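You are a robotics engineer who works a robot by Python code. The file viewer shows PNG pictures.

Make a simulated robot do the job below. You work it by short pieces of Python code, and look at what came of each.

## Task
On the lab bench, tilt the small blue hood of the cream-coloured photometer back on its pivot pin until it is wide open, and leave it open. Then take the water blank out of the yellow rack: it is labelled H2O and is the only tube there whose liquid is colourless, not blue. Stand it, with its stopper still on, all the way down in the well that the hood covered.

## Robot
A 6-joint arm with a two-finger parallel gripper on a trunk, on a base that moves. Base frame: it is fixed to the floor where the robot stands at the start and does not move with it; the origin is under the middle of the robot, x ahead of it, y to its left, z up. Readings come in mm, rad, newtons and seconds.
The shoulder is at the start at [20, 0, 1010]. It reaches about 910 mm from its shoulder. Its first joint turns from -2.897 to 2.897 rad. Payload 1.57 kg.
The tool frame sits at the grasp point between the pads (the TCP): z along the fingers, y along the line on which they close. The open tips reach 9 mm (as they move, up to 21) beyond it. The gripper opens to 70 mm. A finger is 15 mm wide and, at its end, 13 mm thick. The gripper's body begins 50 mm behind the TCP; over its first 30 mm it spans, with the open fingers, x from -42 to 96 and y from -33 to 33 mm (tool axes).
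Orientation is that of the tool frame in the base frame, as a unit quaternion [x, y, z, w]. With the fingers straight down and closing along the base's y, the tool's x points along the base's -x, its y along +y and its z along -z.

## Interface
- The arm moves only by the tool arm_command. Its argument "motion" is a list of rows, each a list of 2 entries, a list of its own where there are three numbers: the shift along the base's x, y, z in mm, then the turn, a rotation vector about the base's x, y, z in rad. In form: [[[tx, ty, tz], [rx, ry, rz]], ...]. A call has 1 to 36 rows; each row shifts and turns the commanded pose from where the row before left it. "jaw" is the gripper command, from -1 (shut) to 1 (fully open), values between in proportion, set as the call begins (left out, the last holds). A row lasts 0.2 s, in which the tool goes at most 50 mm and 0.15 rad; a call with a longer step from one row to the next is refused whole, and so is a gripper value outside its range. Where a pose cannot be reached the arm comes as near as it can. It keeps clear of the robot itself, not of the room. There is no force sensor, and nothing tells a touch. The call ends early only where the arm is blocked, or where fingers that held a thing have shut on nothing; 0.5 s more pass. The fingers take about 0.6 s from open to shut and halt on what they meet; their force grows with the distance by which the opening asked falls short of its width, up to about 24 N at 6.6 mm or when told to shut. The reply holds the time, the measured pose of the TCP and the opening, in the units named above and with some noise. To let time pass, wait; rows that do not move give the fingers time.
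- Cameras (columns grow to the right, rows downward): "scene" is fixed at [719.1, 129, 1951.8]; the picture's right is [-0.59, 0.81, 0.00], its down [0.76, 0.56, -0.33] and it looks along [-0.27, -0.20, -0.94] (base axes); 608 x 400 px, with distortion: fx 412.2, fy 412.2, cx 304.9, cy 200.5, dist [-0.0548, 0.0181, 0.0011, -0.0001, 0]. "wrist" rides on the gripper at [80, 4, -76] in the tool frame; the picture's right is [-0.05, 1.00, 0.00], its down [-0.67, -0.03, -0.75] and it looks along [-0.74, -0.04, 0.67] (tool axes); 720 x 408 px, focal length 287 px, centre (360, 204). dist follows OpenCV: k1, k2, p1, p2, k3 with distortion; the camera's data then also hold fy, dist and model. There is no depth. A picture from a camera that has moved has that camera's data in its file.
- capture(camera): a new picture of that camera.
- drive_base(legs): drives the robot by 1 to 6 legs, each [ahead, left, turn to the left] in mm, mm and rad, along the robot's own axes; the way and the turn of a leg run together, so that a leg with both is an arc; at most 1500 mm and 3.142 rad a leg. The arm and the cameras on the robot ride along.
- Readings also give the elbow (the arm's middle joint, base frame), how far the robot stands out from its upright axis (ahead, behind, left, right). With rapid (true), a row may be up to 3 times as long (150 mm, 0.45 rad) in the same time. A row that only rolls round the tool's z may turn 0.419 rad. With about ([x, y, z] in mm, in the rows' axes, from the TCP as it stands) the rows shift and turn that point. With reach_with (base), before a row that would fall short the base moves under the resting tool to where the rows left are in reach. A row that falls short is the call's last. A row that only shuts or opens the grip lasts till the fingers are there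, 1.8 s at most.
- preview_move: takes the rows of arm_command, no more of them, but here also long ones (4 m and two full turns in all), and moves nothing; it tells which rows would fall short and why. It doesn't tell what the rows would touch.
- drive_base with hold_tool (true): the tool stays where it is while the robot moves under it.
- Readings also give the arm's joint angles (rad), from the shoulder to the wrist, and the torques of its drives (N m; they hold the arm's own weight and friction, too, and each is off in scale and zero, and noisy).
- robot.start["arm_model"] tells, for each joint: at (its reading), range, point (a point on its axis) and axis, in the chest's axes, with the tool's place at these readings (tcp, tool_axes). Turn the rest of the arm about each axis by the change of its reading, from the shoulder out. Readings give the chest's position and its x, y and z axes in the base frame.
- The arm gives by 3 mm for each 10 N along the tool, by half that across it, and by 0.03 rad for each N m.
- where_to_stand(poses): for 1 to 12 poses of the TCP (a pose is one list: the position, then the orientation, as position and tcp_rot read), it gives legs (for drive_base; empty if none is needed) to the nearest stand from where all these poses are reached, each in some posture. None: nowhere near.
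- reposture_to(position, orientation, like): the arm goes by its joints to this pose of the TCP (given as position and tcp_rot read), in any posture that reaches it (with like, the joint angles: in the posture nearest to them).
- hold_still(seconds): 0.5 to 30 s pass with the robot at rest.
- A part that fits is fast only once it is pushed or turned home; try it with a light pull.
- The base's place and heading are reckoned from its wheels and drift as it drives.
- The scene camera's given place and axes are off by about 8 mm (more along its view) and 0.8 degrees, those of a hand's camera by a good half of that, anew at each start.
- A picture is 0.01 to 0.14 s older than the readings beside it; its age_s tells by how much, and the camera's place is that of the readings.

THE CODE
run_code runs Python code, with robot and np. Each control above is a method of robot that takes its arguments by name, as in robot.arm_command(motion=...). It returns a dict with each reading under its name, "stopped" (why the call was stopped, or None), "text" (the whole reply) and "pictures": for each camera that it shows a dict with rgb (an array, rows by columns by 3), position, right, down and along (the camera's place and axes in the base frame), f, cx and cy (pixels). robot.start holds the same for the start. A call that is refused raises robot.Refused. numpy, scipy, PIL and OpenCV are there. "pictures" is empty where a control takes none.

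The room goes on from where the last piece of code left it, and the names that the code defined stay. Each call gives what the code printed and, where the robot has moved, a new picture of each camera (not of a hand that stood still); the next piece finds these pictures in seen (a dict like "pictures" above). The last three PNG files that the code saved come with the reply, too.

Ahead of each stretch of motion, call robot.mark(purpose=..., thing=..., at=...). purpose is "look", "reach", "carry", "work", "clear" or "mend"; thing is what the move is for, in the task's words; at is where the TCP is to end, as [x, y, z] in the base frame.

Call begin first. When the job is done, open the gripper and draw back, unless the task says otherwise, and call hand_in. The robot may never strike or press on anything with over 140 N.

Request:
begin()

```text
The code runs in /workdir/runs/start0.
t: 0.0
position: [329.4, -195.9, 1286.6]
tcp_rot: [0.0, 1.0, 0.0, -0.001]
grip_width: 69.8
joint angles: [0.564, -0.047, 0.0, 1.429, 0.0, 1.759, -0.564]
joint torques: [-0.37, -9.2, -0.33, -9.26, 0.07, -0.05, -0.12]
elbow: [39.6, -10.1, 1372.9]
robot x, y, heading: [1.0, -0.8, 0.001]
stands out: [383.0, 325.0, 290.0, 285.0]
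chest position: [0.4, 0.9, 1009.2]
chest axes: [[1.0, 0.0, -0.0006], [0.0, 1.0, -0.0002], [0.0006, 0.0002, 1.0]]
at 0 s; pictures: scene, wrist
```

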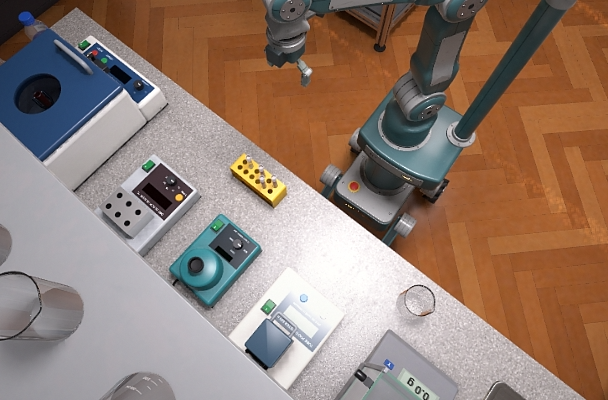

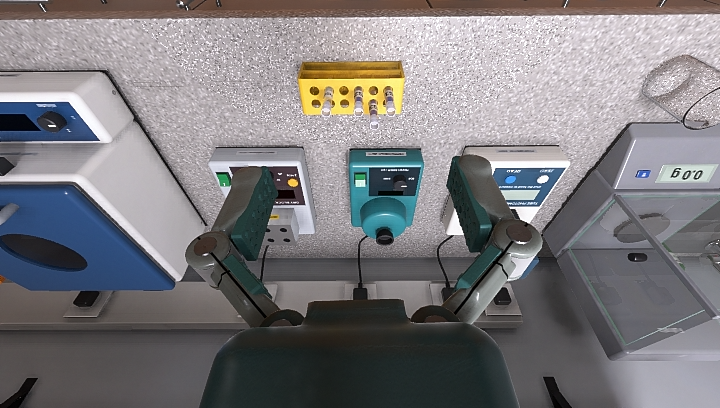

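```python
from PIL import Image
import cv2
s=robot.start
print(s.keys())
for k,v in s.items():
    if k!='pictures': print(k,v)
for c,p in s['pictures'].items():
    print(c,{k:v for k,v in p.items() if k!='rgb'})
def crop(p,box,z,name):
    im=Image.fromarray(p['rgb'] if isinstance(p,dict) else p).crop(box)
    im=im.resize((im.width*z,im.height*z),Image.BICUBIC); im.save(name)
P0=s['pictures']
crop(P0['scene'],(210,250,370,400),6,'a.png')
crop(P0['scene'],(215,135,305,220),10,'b.png')
crop(P0['wrist'],(280,45,430,145),7,'c.png')
```

```text
dict_keys(['stopped', 'text', 't', 'position', 'tcp_rot', 'grip_width', 'joint angles', 'joint torques', 'elbow', 'robot x, y, heading', 'stands out', 'chest position', 'chest axes', 'pictures', 'arm_model'])
stopped None
text t: 0.0
position: [329.4, -195.9, 1286.6]
tcp_rot: [0.0, 1.0, 0.0, -0.001]
grip_width: 69.8
joint angles: [0.564, -0.047, 0.0, 1.429, 0.0, 1.759, -0.564]
joint torques: [-0.37, -9.2, -0.33, -9.26, 0.07, -0.05, -0.12]
elbow: [39.6, -10.1, 1372.9]
robot x, y, heading: [1.0, -0.8, 0.001]
stands out: [383.0, 325.0, 290.0, 285.0]
chest position: [0.4, 0.9, 1009.2]
chest axes: [[1.0, 0.0, -0.0006], [0.0, 1.0, -0.0002], [0.0006, 0.0002, 1.0]]
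t 0.0
position [329.4, -195.9, 1286.6]
tcp_rot [0.0, 1.0, 0.0, -0.001]
grip_width 69.8
joint angles [0.564, -0.047, 0.0, 1.429, 0.0, 1.759, -0.564]
joint torques [-0.37, -9.2, -0.33, -9.26, 0.07, -0.05, -0.12]
elbow [39.6, -10.1, 1372.9]
robot x, y, heading [1.0, -0.8, 0.001]
stands out [383.0, 325.0, 290.0, 285.0]
chest position [0.4, 0.9, 1009.2]
chest axes [[1.0, 0.0, -0.0006], [0.0, 1.0, -0.0002], [0.0006, 0.0002, 1.0]]
arm_model {'at': [0.56374, -0.04712, 0.0, 1.42873, -0.0007, 1.75999, -0.56374], 'range': [[-2.86234, 2.86234], [-1.46608, 2.05949], [0.0, 0.0], [0.03491, 2.56563], [-2.86234, 2.86234], [-2.00713, 2.00713], [-3.00197, 3.00197]], 'point': [[19.5, -0.1, -166.4], [19.3, -0.2, 1.1], [14.9, 2.5, 109.7], [36.8, -11.4, 364.7], [125.8, -67.7, 423.6], [327.7, -195.4, 469.5], [327.8, -195.4, 399.5]], 'axis': [[0.0006, 0.0002, -1.0], [0.5344, 0.8453, 0.0005], [0.0, 0.0, 0.0], [0.5344, 0.8453, 0.0005], [0.83, -0.5249, 0.1886], [0.5345, 0.8452, -0.0002], [0.0004, -0.0005, -1.0]], 'slides': [False, False, False, False, False, False, False], 'tcp': [327.8, -195.5, 278.4], 'tool_axes': [[-1.0, 0.0001, -0.0004], [0.0001, 1.0, -0.0005], [0.0004, -0.0005, -1.0]]}
scene {'position': array([ 719.1,  129. , 1951.8]), 'right': array([-0.593 ,  0.8052,  0.    ]), 'down': array([ 0.7598,  0.5595, -0.3313]), 'along': array([-0.2668, -0.1964, -0.9435]), 'f': 412.2, 'cx': 304.9, 'cy': 200.5, 'fy': 412.2, 'dist': array([-0.0548,  0.0181,  0.0011, -0.0001,  0.    ]), 'model': 'radial', 'age_s': 0.097}
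wrist {'position': array([ 249.4, -191.5, 1361.9]), 'right': array([ 0.0526,  0.9986, -0.0019]), 'down': array([ 0.6669, -0.0336,  0.7444]), 'along': array([ 0.7433, -0.0405, -0.6677]), 'f': 286.6, 'cx': 360.0, 'cy': 204.0, 'age_s': 0.028}
at 0 s; pictures: a.png, b.png, c.png
```

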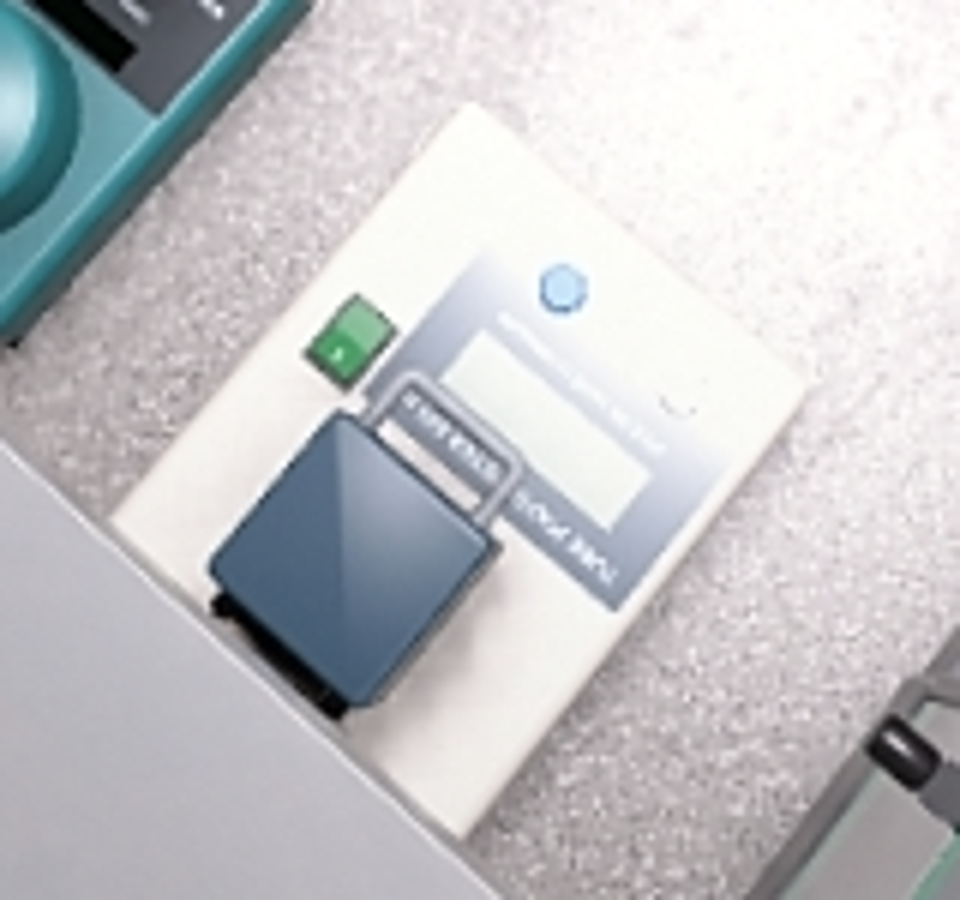

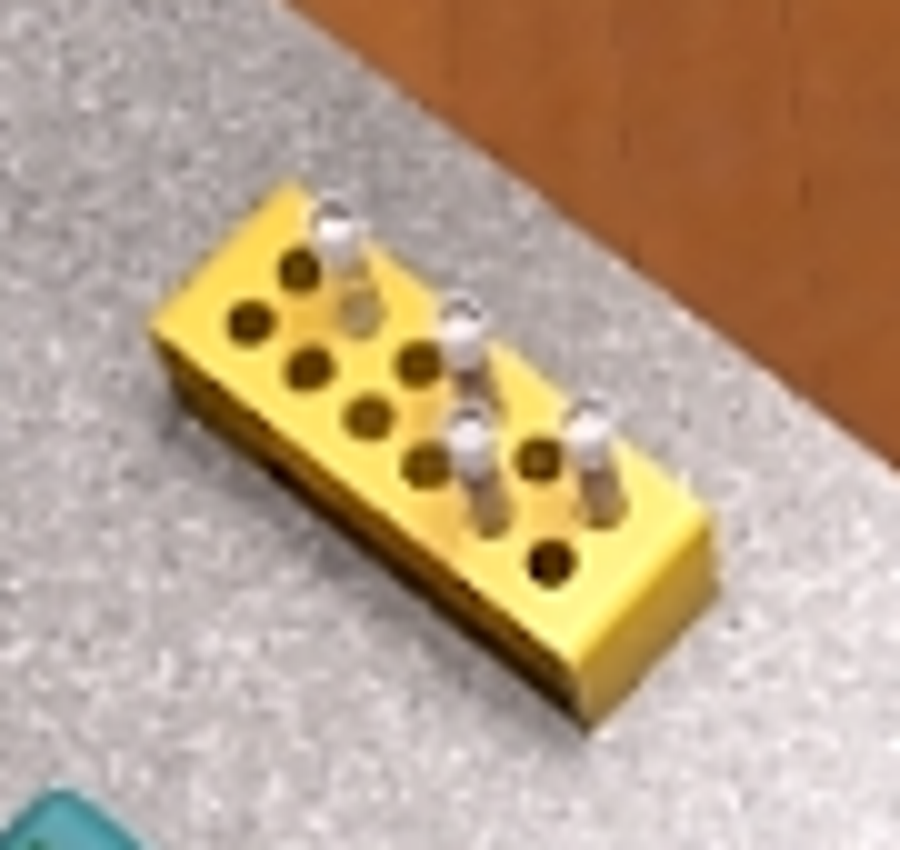

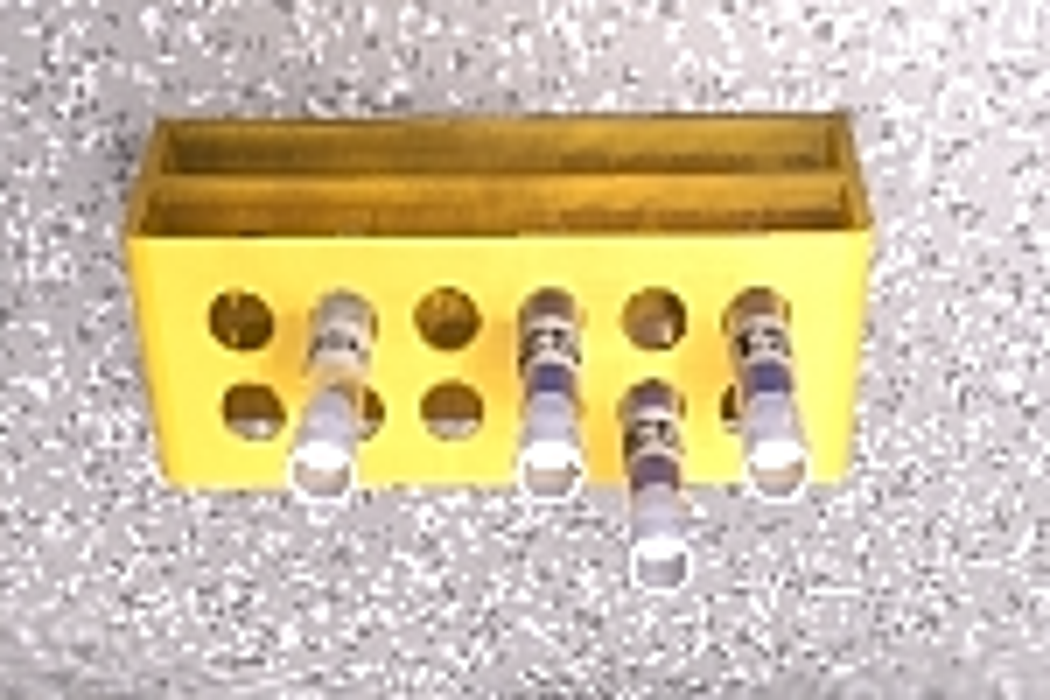

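```python
from scipy.spatial.transform import Rotation as Rot
np.set_printoptions(precision=3,suppress=True,linewidth=160)
def ray(p,u,v):
    if 'dist' in p:
        K=np.array([[p['f'],0,p['cx']],[0,p['fy'],p['cy']],[0,0,1]])
        x,y=cv2.undistortPoints(np.array([[[u,v]]],float),K,np.array(p['dist']))[0,0]
    else:
        x,y=(u-p['cx'])/p['f'],(v-p['cy'])/p['f']
    d=p['along']+x*p['right']+y*p['down']
    return np.array(p['position'],float),d/np.linalg.norm(d)
def proj(p,X):
    X=np.atleast_2d(np.array(X,float))-p['position']
    c=np.c_[X@p['right'],X@p['down'],X@p['along']]
    if 'dist' in p:
        K=np.array([[p['f'],0,p['cx']],[0,p['fy'],p['cy']],[0,0,1]])
        return cv2.projectPoints(c,np.zeros(3),np.zeros(3),K,np.array(p['dist']))[0][:,0]
    return np.c_[p['cx']+p['f']*c[:,0]/c[:,2],p['cy']+p['f']*c[:,1]/c[:,2]]
def tri(*obs):
    A=np.zeros((3,3));b=np.zeros(3);R=[ray(*o) for o in obs]
    for o,d in R:
        M=np.eye(3)-np.outer(d,d);A+=M;b+=M@o
    X=np.linalg.solve(A,b)
    return X,[round(float(np.linalg.norm(np.cross(X-o,d))),1) for o,d in R]
def onz(p,u,v,z):
    o,d=ray(p,u,v);return o+d*(z-o[2])/d[2]
S,W=P0['scene'],P0['wrist']
def sb(u,v):return (S,215+u/10,135+v/10)
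def wc(u,v):return (W,280+u/7,45+v/7)
def sa(u,v):return (S,210+u/6,250+v/6)
print('rack corners top')
for a,b in [((293,180),(128,237)),((150,325),(168,484)),((715,512),(872,230)),((578,662),(848,484)),((299,270),(241,320)),((250,322),(254,411)),((540,460),(655,318)),((333,225),(323,472)),((461,322),(551,470)),((467,430),(661,563)),((588,420),(778,470))]:
    print(tri(sb(*a),wc(*b)))
print('blue btn',tri(sa(563,288),(W,510.5,180)))
print('white btn',tri(sa(678,392),(W,543.5,179)))
crop(W,(420,130,600,310),6,'a.png')
crop(S,(0,0,608,400),2,'b.png')
crop(W,(0,0,720,408),2,'c.png')
```

```text
rack corners top
(array([ 426.889, -287.582,  961.387]), [1.1, 1.1])
(array([ 481.85 , -290.722,  961.764]), [0.8, 0.8])
(array([ 434.89 , -139.139,  958.77 ]), [0.1, 0.1])
(array([ 489.309, -141.376,  962.823]), [0.1, 0.1])
(array([ 446.001, -268.942,  960.636]), [0.2, 0.2])
(array([ 465.624, -269.33 ,  962.018]), [0.2, 0.2])
(array([ 450.556, -183.635,  960.257]), [0.6, 0.6])
(array([ 447.588, -246.874, 1019.059]), [0.6, 0.6])
(array([ 449.402, -204.21 , 1019.271]), [0.2, 0.2])
(array([ 470.939, -184.429, 1019.221]), [0.4, 0.4])
(array([ 451.505, -162.073, 1019.915]), [0.3, 0.3])
blue btn (array([635.615,  67.976, 968.708]), [2.8, 2.8])
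white btn (array([639.441, 128.607, 966.58 ]), [4.9, 4.9])
at 0 s; pictures: a.png, b.png, c.png
```

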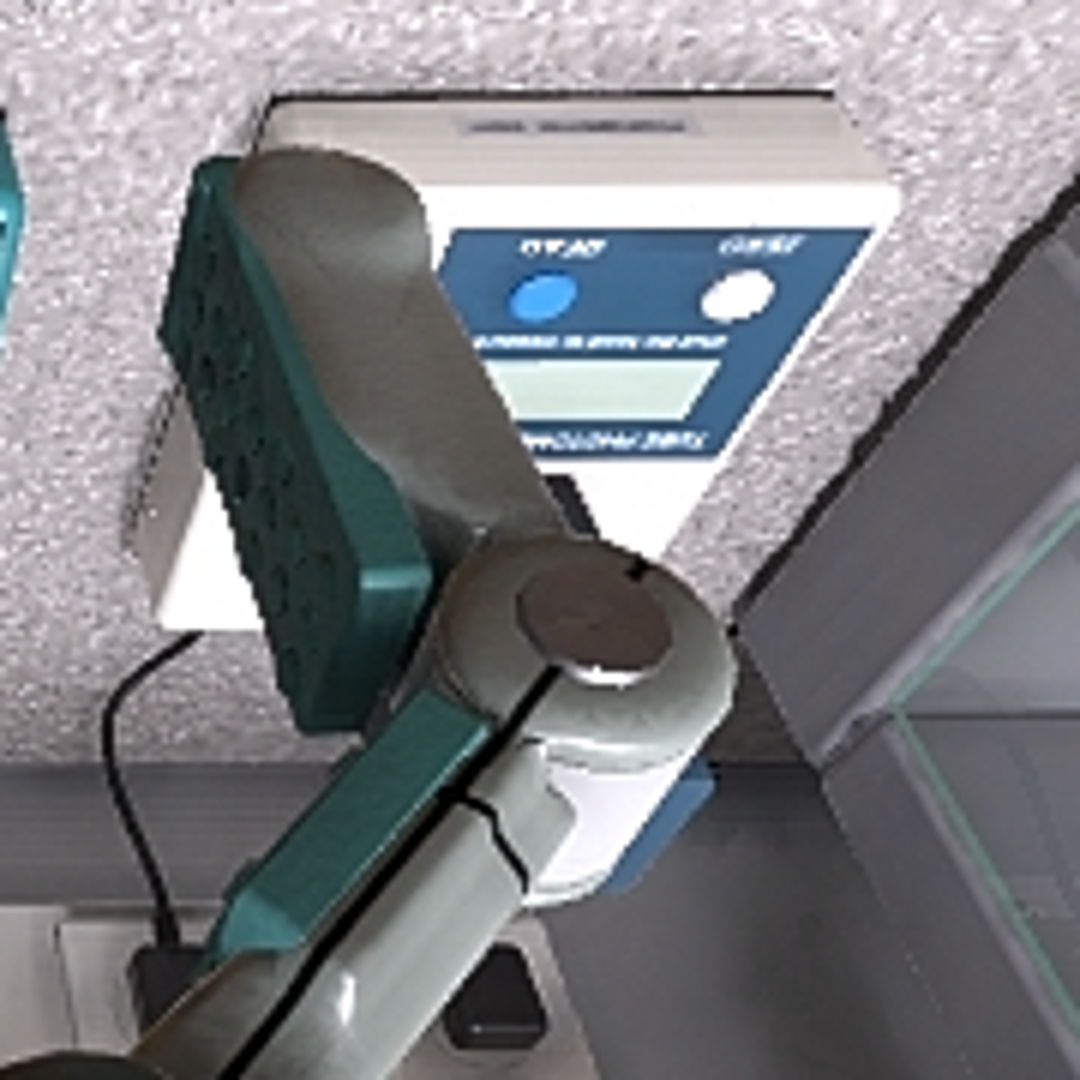

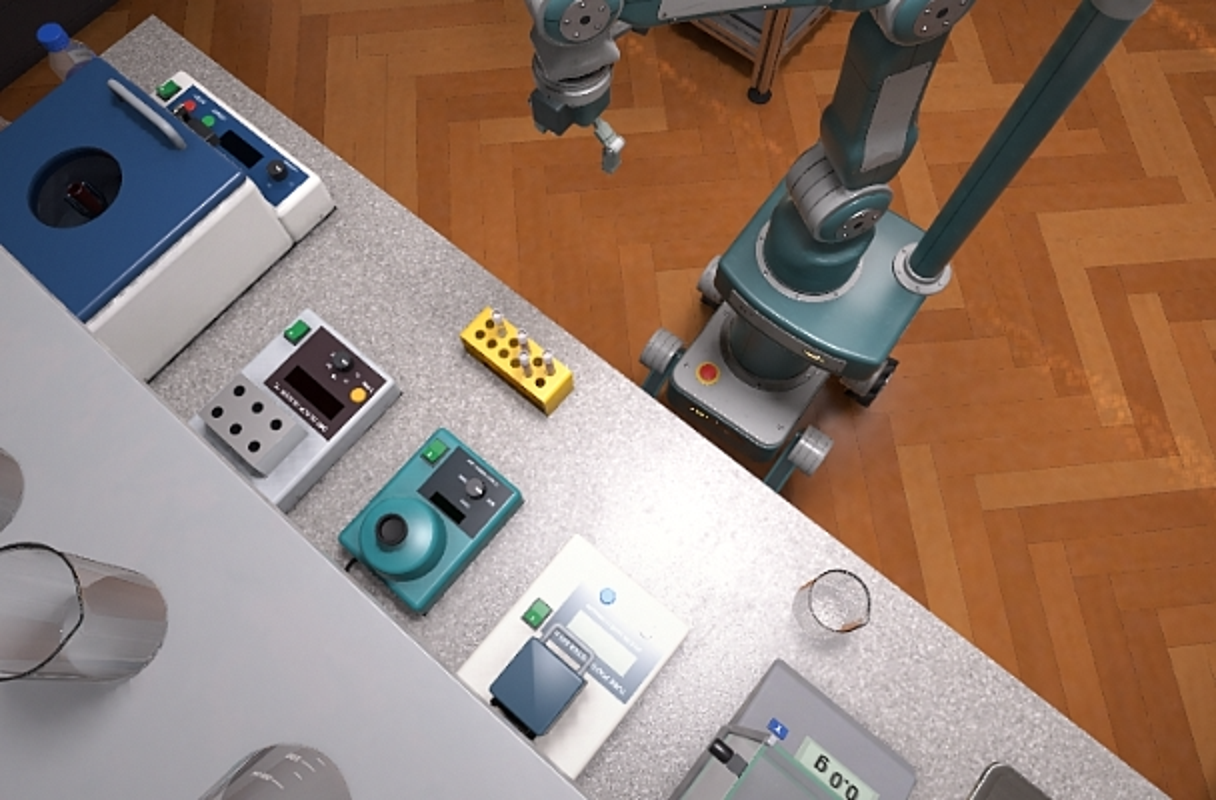

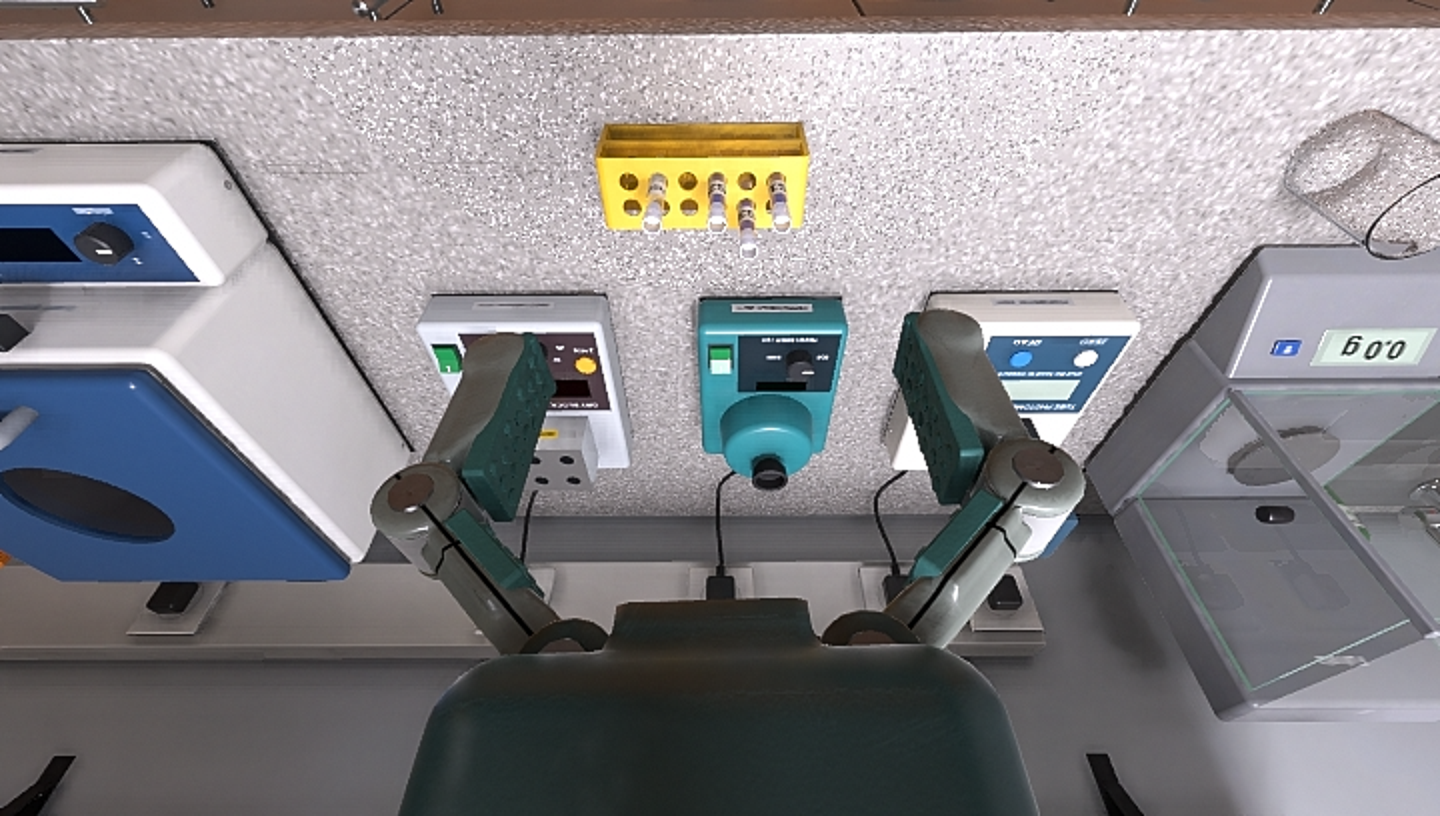

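```python
def wa(u,v):return (W,420+u/6,130+v/6)
print('hood back-left',tri(sa(355,705),wa(712,770)))
print('hood back-left b',tri(sa(355,705),wa(625,888)))
print('hood front-left',tri(sa(495,545),wa(712,775)))
print('phot front-left top',tri(sa(812,385),wa(895,185)))
print('phot back-right top',tri(sa(110,520),wa(160,627)))
print('rack bottom',tri(sb(718,590),wc(848,115)))
for z in (1200,1300,1400,1500,1600):
    print(z,onz(S,0,123,z),onz(S,293,400,z))
print('bench edge',onz(W,360,17,900),onz(W,100,19,900),onz(W,600,15,900),onz(S,300,180,900),onz(S,500,335,900))
print('wall',onz(W,360,258,900),onz(W,550,257,900))
for u,v in [(30,378),(548,377),(570,408),(3,408)]:
    o,d=ray(W,u,v)
    for x in(950,1000,1050): print(o+d*(x-o[0])/d[0])
for z in (1020,1040,1060):
  print(z,[onz(*sa(*q),z) for q in [(340,412),(495,545),(355,705),(210,570),(410,375),(520,465),(220,605),(340,712)]])
```

```text
hood back-left (array([ 782.964,  118.447, 1060.479]), [25.7, 25.7])
hood back-left b (array([ 792.469,  102.836, 1089.932]), [5.2, 5.2])
hood front-left (array([ 726.315,  107.894, 1085.958]), [3.5, 3.5])
phot front-left top (array([606.406, 167.635, 954.438]), [3.0, 3.0])
phot back-right top (array([808.739, -19.779, 965.936]), [2.0, 2.0])
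rack bottom (array([ 435.737, -139.373,  901.584]), [1.0, 1.0])
1200 [ 750.455 -655.162 1200.   ] [ 802.151  165.57  1200.   ]
1300 [ 746.284 -550.858 1300.   ] [ 791.104  160.706 1300.   ]
1400 [ 742.114 -446.553 1400.   ] [ 780.057  155.841 1400.   ]
1500 [ 737.943 -342.248 1500.   ] [ 769.01   150.977 1500.   ]
1600 [ 733.772 -237.944 1600.   ] [ 757.963  146.113 1600.   ]
bench edge [ 372.809 -198.939  900.   ] [ 356.204 -564.058  900.   ] [387.771 134.122 900.   ] [ 381.5  -136.28  900.  ] [419.112 504.718 900.   ]
wall [1010.373 -232.511  900.   ] [1033.142  343.43   900.   ]
[ 950.    -971.393 1224.325]
[ 1000.    -1027.052  1214.506]
[ 1050.    -1082.711  1204.688]
[ 950.     161.224 1231.554]
[1000.     186.397 1222.252]
[1050.     211.57  1212.949]
[ 950.     180.555 1284.269]
[1000.     207.108 1278.728]
[1050.     233.66  1273.188]
[ 950.    -986.834 1279.544]
[ 1000.    -1043.595  1273.666]
[ 1050.    -1100.356  1267.789]
1020 [array([ 725.458,   29.995, 1020.   ]), array([ 728.907,  103.174, 1020.   ]), array([ 801.336,   95.883, 1020.   ]), array([ 796.438,   26.355, 1020.   ]), array([ 699.879,   42.513, 1020.   ]), array([ 701.413,   93.85 , 1020.   ]), array([ 803.579,   36.686, 1020.   ]), array([ 806.312,   93.062, 1020.   ])]
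1040 [array([ 725.322,   32.12 , 1040.   ]), array([ 728.696,  103.728, 1040.   ]), array([ 799.571,   96.594, 1040.   ]), array([ 794.779,   28.558, 1040.   ]), array([ 700.291,   44.37 , 1040.   ]), array([ 701.793,   94.604, 1040.   ]), array([ 801.766,   38.667, 1040.   ]), array([ 804.44 ,   93.833, 1040.   ])]
1060 [array([ 725.186,   34.245, 1060.   ]), array([ 728.486,  104.283, 1060.   ]), array([ 797.806,   97.305, 1060.   ]), array([ 793.119,   30.761, 1060.   ]), array([ 700.704,   46.226, 1060.   ]), array([ 702.172,   95.358, 1060.   ]), array([ 799.953,   40.649, 1060.   ]), array([ 802.568,   94.605, 1060.   ])]
at 0 s; pictures: none, as the robot has not moved
```

```python
last=dict(robot.start)
LOG=[]
RD=Rot.from_quat([0,1,0,0])
def ori(tilt,yaw=0.0,roll=0.0):
    # tilt (deg): fingers lean forward; yaw (deg) about base z; roll (deg) about tool z
    return Rot.from_euler('z',yaw,degrees=True)*Rot.from_euler('y',-tilt,degrees=True)*RD*Rot.from_euler('z',roll,degrees=True)
cmdP=np.array(last['position'],float); cmdR=Rot.from_quat(last['tcp_rot'])
def rows_from(poses):
    rows=[];p,r=cmdP,cmdR
    for P,R in poses:
        rows.append([(np.array(P)-p).tolist(),(R*r.inv()).as_rotvec().tolist()]);p,r=np.array(P,float),R
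    return rows
def line(P,R,step=35,rstep=0.11,p0=None,r0=None,ease=True,n=None):
    p0=cmdP if p0 is None else np.array(p0,float); r0=cmdR if r0 is None else r0
    P=np.array(P,float);rv=(R*r0.inv()).as_rotvec()
    if n is None: n=max(1,int(np.ceil(max(np.linalg.norm(P-p0)/step,np.linalg.norm(rv)/rstep))))
    t=np.arange(1,n+1)/n
    if ease: t=0.5*t+0.5*(3*t**2-2*t**3)
    return [(p0+(P-p0)*s,Rot.from_rotvec(rv*s)*r0) for s in t]
def run(poses,jaw=None):
    global cmdP,cmdR,last
    kw={} if jaw is None else {'jaw':jaw}
    r=robot.arm_command(motion=rows_from(poses),**kw)
    cmdP,cmdR=np.array(poses[-1][0],float),poses[-1][1]
    last=r;LOG.append(r)
    e=(Rot.from_quat(r['tcp_rot'])*cmdR.inv()).as_rotvec()
    print('t',r['t'],'stopped',r['stopped'],'pos',r['position'],'err',np.array(r['position'])-cmdP,'rerr',e,'grip',r['grip_width'],'\n q',r['joint angles'],'tau',r['joint torques'])
    return r
robot.mark(purpose='reach',thing='blue hood of the photometer',at=[580,60,1180])
r1=run(line([470,-52,1227],ori(14,-1.5)))
W1=r1['pictures']['wrist']
crop(W1,(0,0,720,408),2,'a.png')
```

```text
t 2.3 stopped None pos [468.6, -54.3, 1228.0] err [-1.4 -2.3  1. ] rerr [ 0.001 -0.004  0.   ] grip 69.8 
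 q [0.133, 0.023, 0.0, 1.534, 0.028, 1.337, -0.11] tau [-0.38, -11.72, -0.07, -10.3, 0.23, -0.37, -0.13]
Traceback (most recent call last):
  File "code4", line 32, in <module>
    W1=r1['pictures']['wrist']
       ~~~~~~~~~~~~~~^^^^^^^^^
KeyError: 'wrist'
at 2 s; pictures: scene, wrist
```

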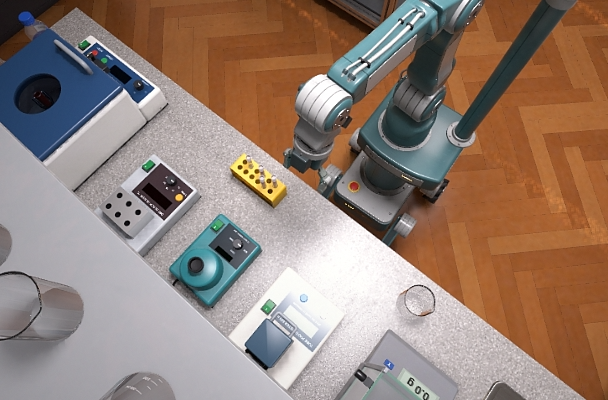

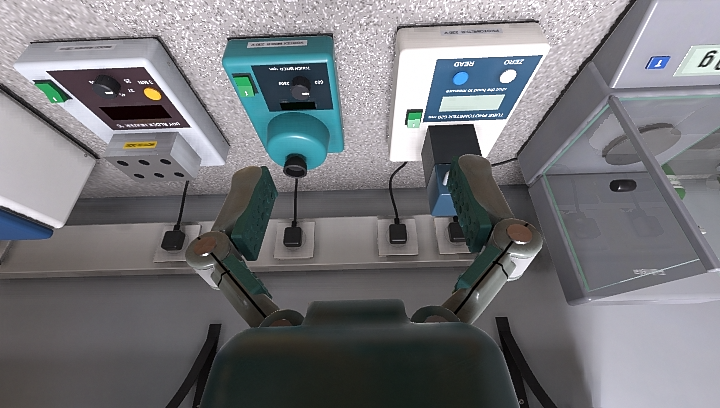

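```python
W1=seen['wrist'];print({k:v for k,v in W1.items() if k!='rgb'})
crop(W1,(380,90,520,230),7,'a.png')
print(tri((W,510.5,180),(W1,460.5,78.5)),tri((W,543.5,179),(W1,507.5,76.5)))
print('bracket',tri((W,549,377),(W1,502,317)))
```

```text
{'position': array([ 372.9,  -48.5, 1282.6]), 'right': array([0.077, 0.997, 0.013]), 'down': array([ 0.462, -0.048,  0.885]), 'along': array([ 0.883, -0.062, -0.464]), 'f': 286.6, 'cx': 360.0, 'cy': 204.0, 'age_s': 0.042}
(array([621.558,  60.608, 983.184]), [1.3, 1.3]) (array([619.057, 115.504, 987.407]), [2.3, 2.3])
bracket (array([ 992.27 ,  183.876, 1222.702]), [1.3, 1.3])
at 2 s; pictures: a.png
```

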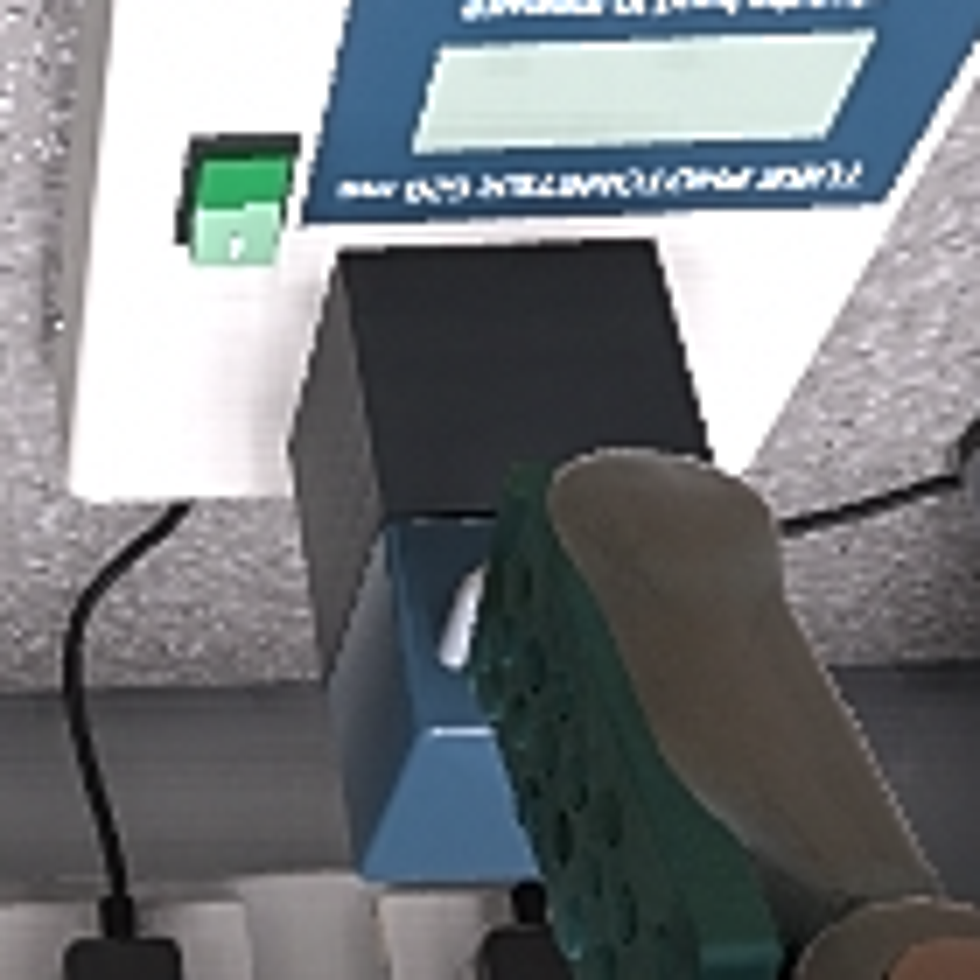

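```python
def cap(cam='wrist'):
    r=robot.capture(camera=cam);return r['pictures'][cam]
r=robot.capture(camera='wrist');print(r['text'],r.keys())
r2=run(line([600,72,1160],ori(25,-2.7)))
W2=cap()
print({k:v for k,v in W2.items() if k!='rgb'})
crop(W2,(270,40,450,220),6,'a.png')
for i in range(6):
    w=cap();print(w['position'],w['along'],w['right'])
```

```text
taken dict_keys(['stopped', 'text', 'taken', 'pictures'])
t 3.9 stopped None pos [598.4, 72.1, 1160.2] err [-1.6  0.1  0.2] rerr [-0.004  0.001 -0.001] grip 69.8 
 q [-0.15, 0.298, 0.0, 1.405, -0.099, 1.014, 0.23] tau [-0.71, -17.02, -0.2, -10.76, 0.07, -0.73, -0.13]
{'position': array([ 494.9,   80.9, 1195.7]), 'right': array([0.093, 0.996, 0.017]), 'down': array([ 0.289, -0.044,  0.956]), 'along': array([ 0.953, -0.084, -0.292]), 'f': 286.6, 'cx': 360.0, 'cy': 204.0, 'age_s': 0.045}
[ 494.9   80.9 1195.7] [ 0.953 -0.084 -0.292] [0.093 0.996 0.017]
[ 494.9   80.9 1195.7] [ 0.953 -0.084 -0.292] [0.093 0.996 0.017]
[ 494.9   80.9 1195.7] [ 0.953 -0.084 -0.292] [0.093 0.996 0.017]
[ 494.9   80.9 1195.7] [ 0.953 -0.084 -0.292] [0.093 0.996 0.017]
[ 494.9   80.9 1195.7] [ 0.953 -0.084 -0.292] [0.093 0.996 0.017]
[ 494.9   80.9 1195.7] [ 0.953 -0.084 -0.292] [0.093 0.996 0.017]
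at 4 s; pictures: scene, wrist, a.png
```

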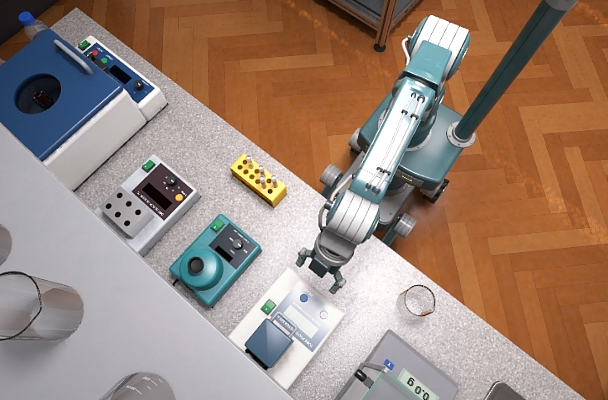

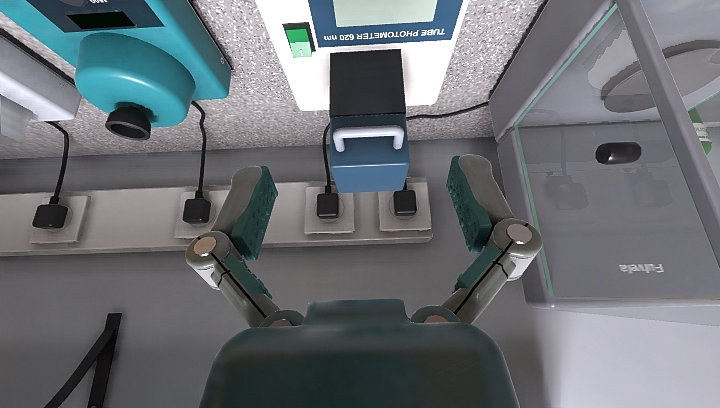

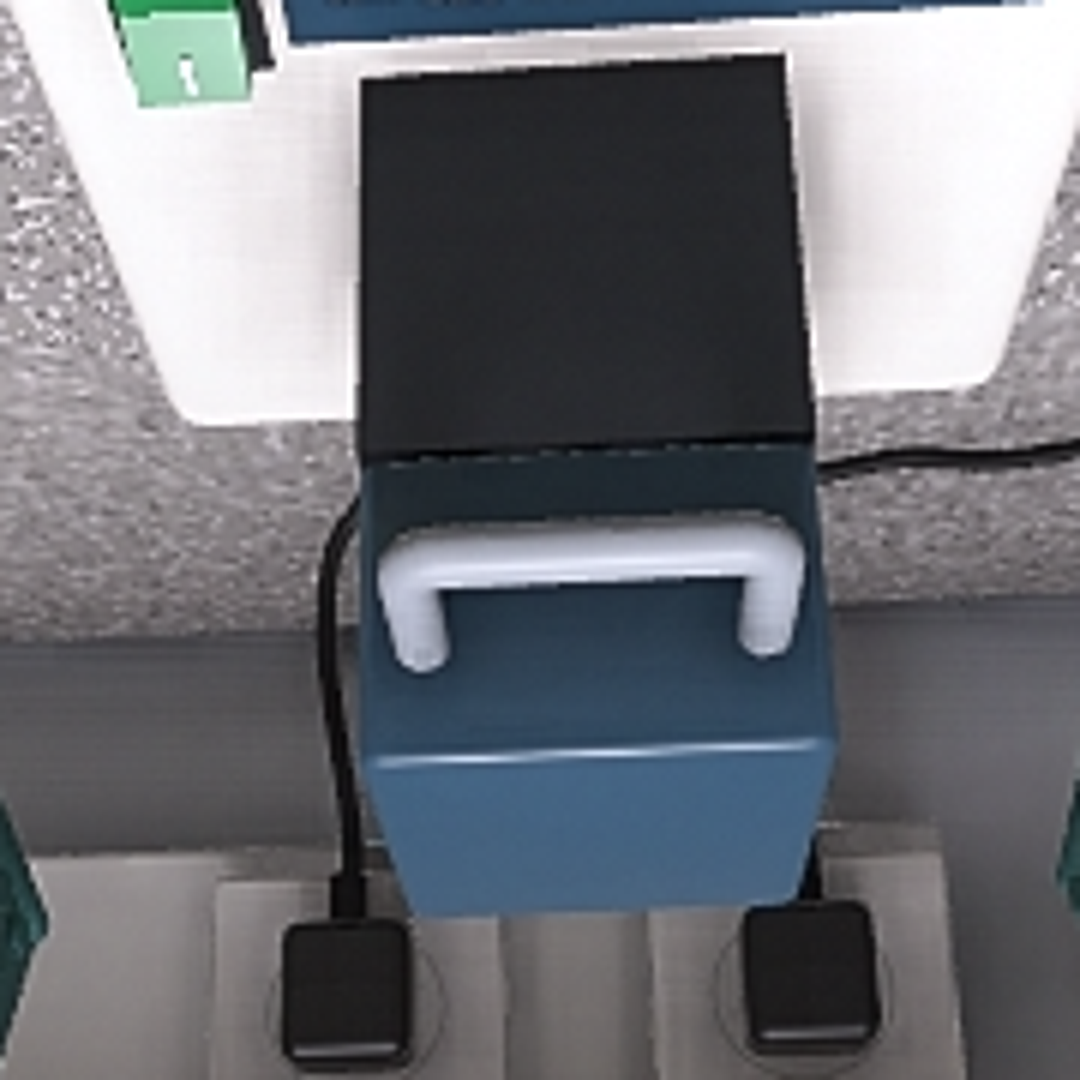

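```python
def capavg(cam='wrist',n=6):
    ps=[cap(cam) for _ in range(n)]
    p=dict(ps[-1]);p['rgb']=np.mean([q['rgb'] for q in ps],0).round().astype(np.uint8);return p
W2=capavg();S2=capavg('scene',8)
from PIL import ImageDraw
def gcrop(p,box,z,name,pts=None,gamma=1.0,grid=10):
    a=p['rgb'] if isinstance(p,dict) else p
    a=(255*(a/255.)**gamma).astype(np.uint8)
    im=Image.fromarray(a).crop(box);im=im.resize((im.width*z,im.height*z),Image.BICUBIC)
    d=ImageDraw.Draw(im)
    for u in range(-(-box[0]//grid)*grid,box[2],grid):
        d.line([((u-box[0])*z,0),((u-box[0])*z,8)],fill='red');d.text(((u-box[0])*z+2,8),str(u),fill='red')
    for v in range(-(-box[1]//grid)*grid,box[3],grid):
        d.line([(0,(v-box[1])*z),(8,(v-box[1])*z)],fill='red');d.text((10,(v-box[1])*z-5),str(v),fill='red')
    if pts is not None:
        for u,v in pts:
            x,y=(u-box[0])*z,(v-box[1])*z;d.ellipse([x-2,y-2,x+2,y+2],fill='red')
    im.save(name)
gcrop(W2,(240,0,480,125),6,'a.png')
gcrop(W2,(175,140,555,340),4,'b.png',gamma=0.7)
gcrop(S2,(225,285,335,395),9,'c.png',gamma=1.3)
```

```text
at 4 s; pictures: a.png, b.png, c.png
```

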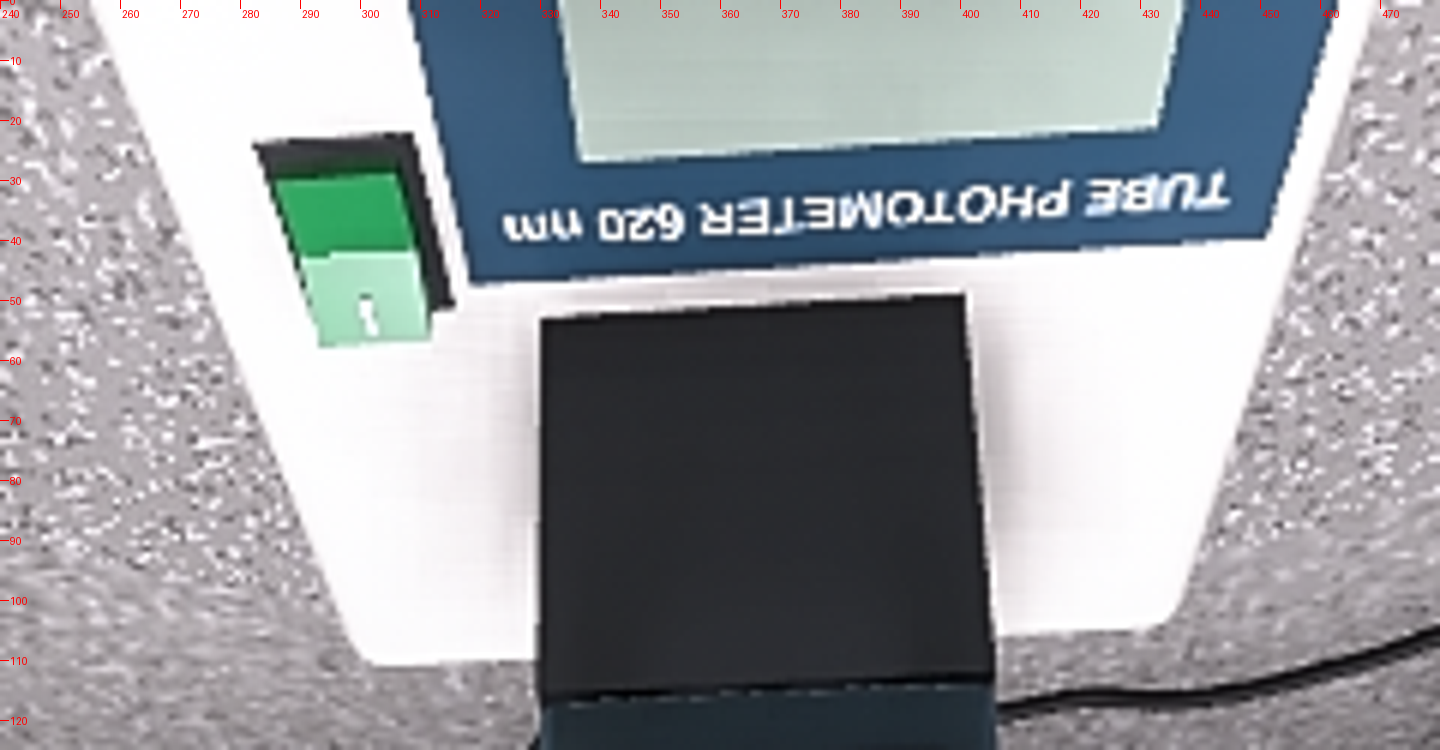

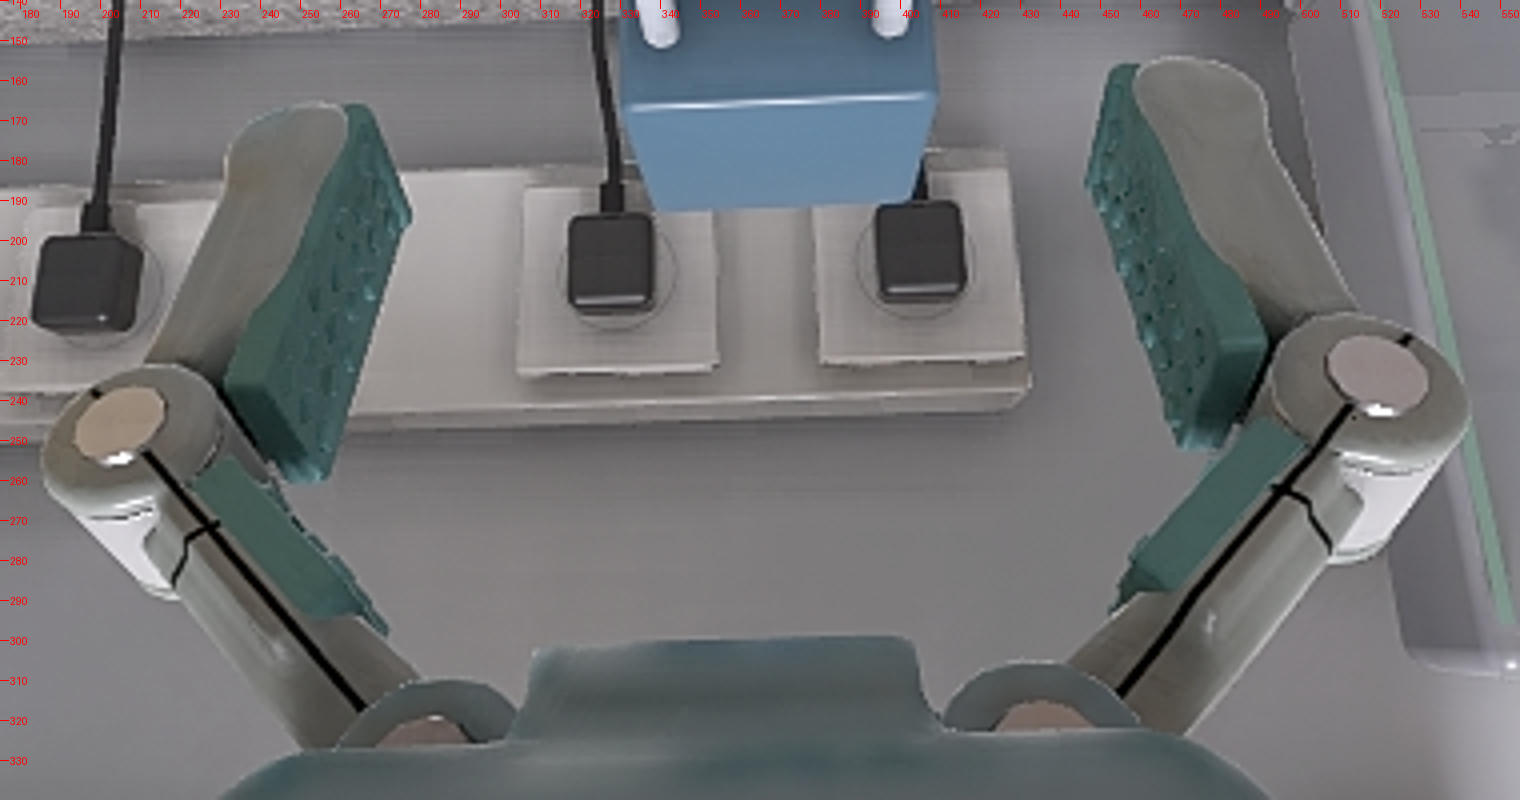

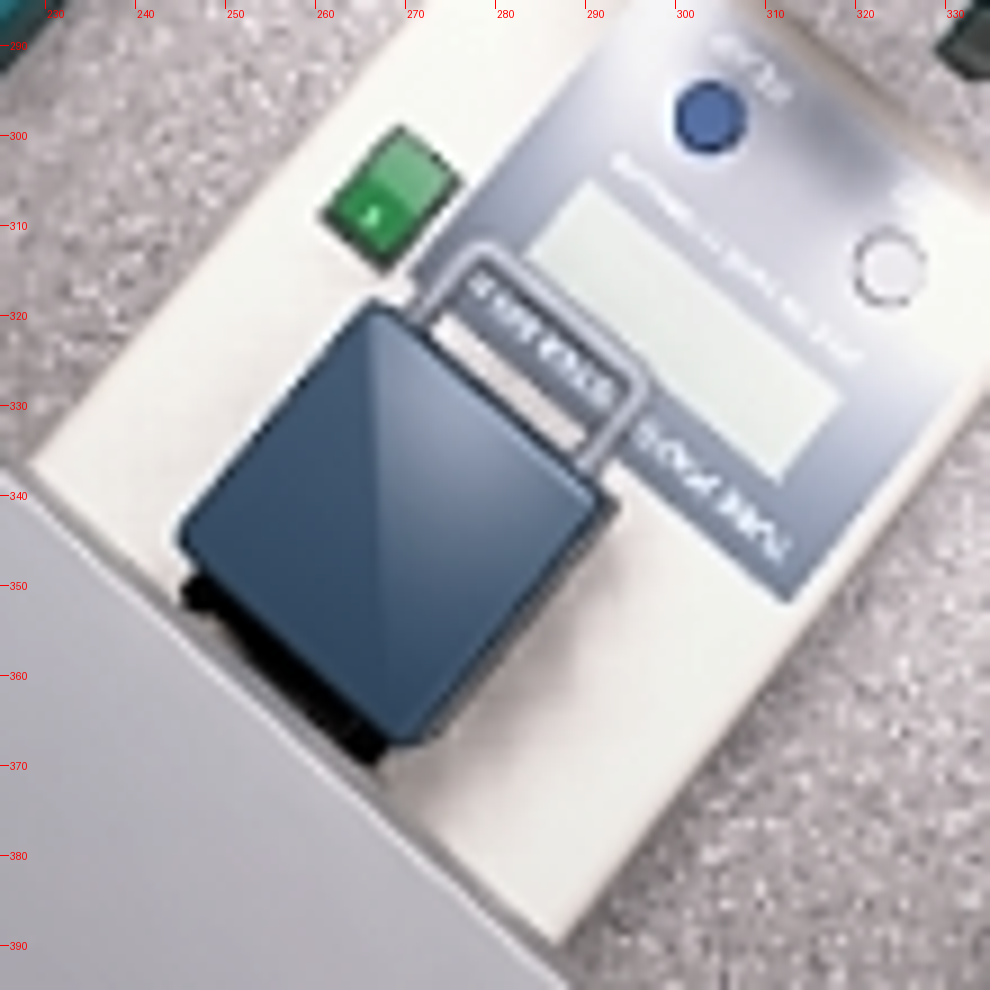

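```python
gcrop(W1,(20,25,350,190),4,'a.png',grid=20)
gcrop(W,(200,135,440,260),6,'b.png')
gcrop(S2,(90,145,270,315),6,'c.png')
```

```text
at 4 s; pictures: a.png, b.png, c.png
```

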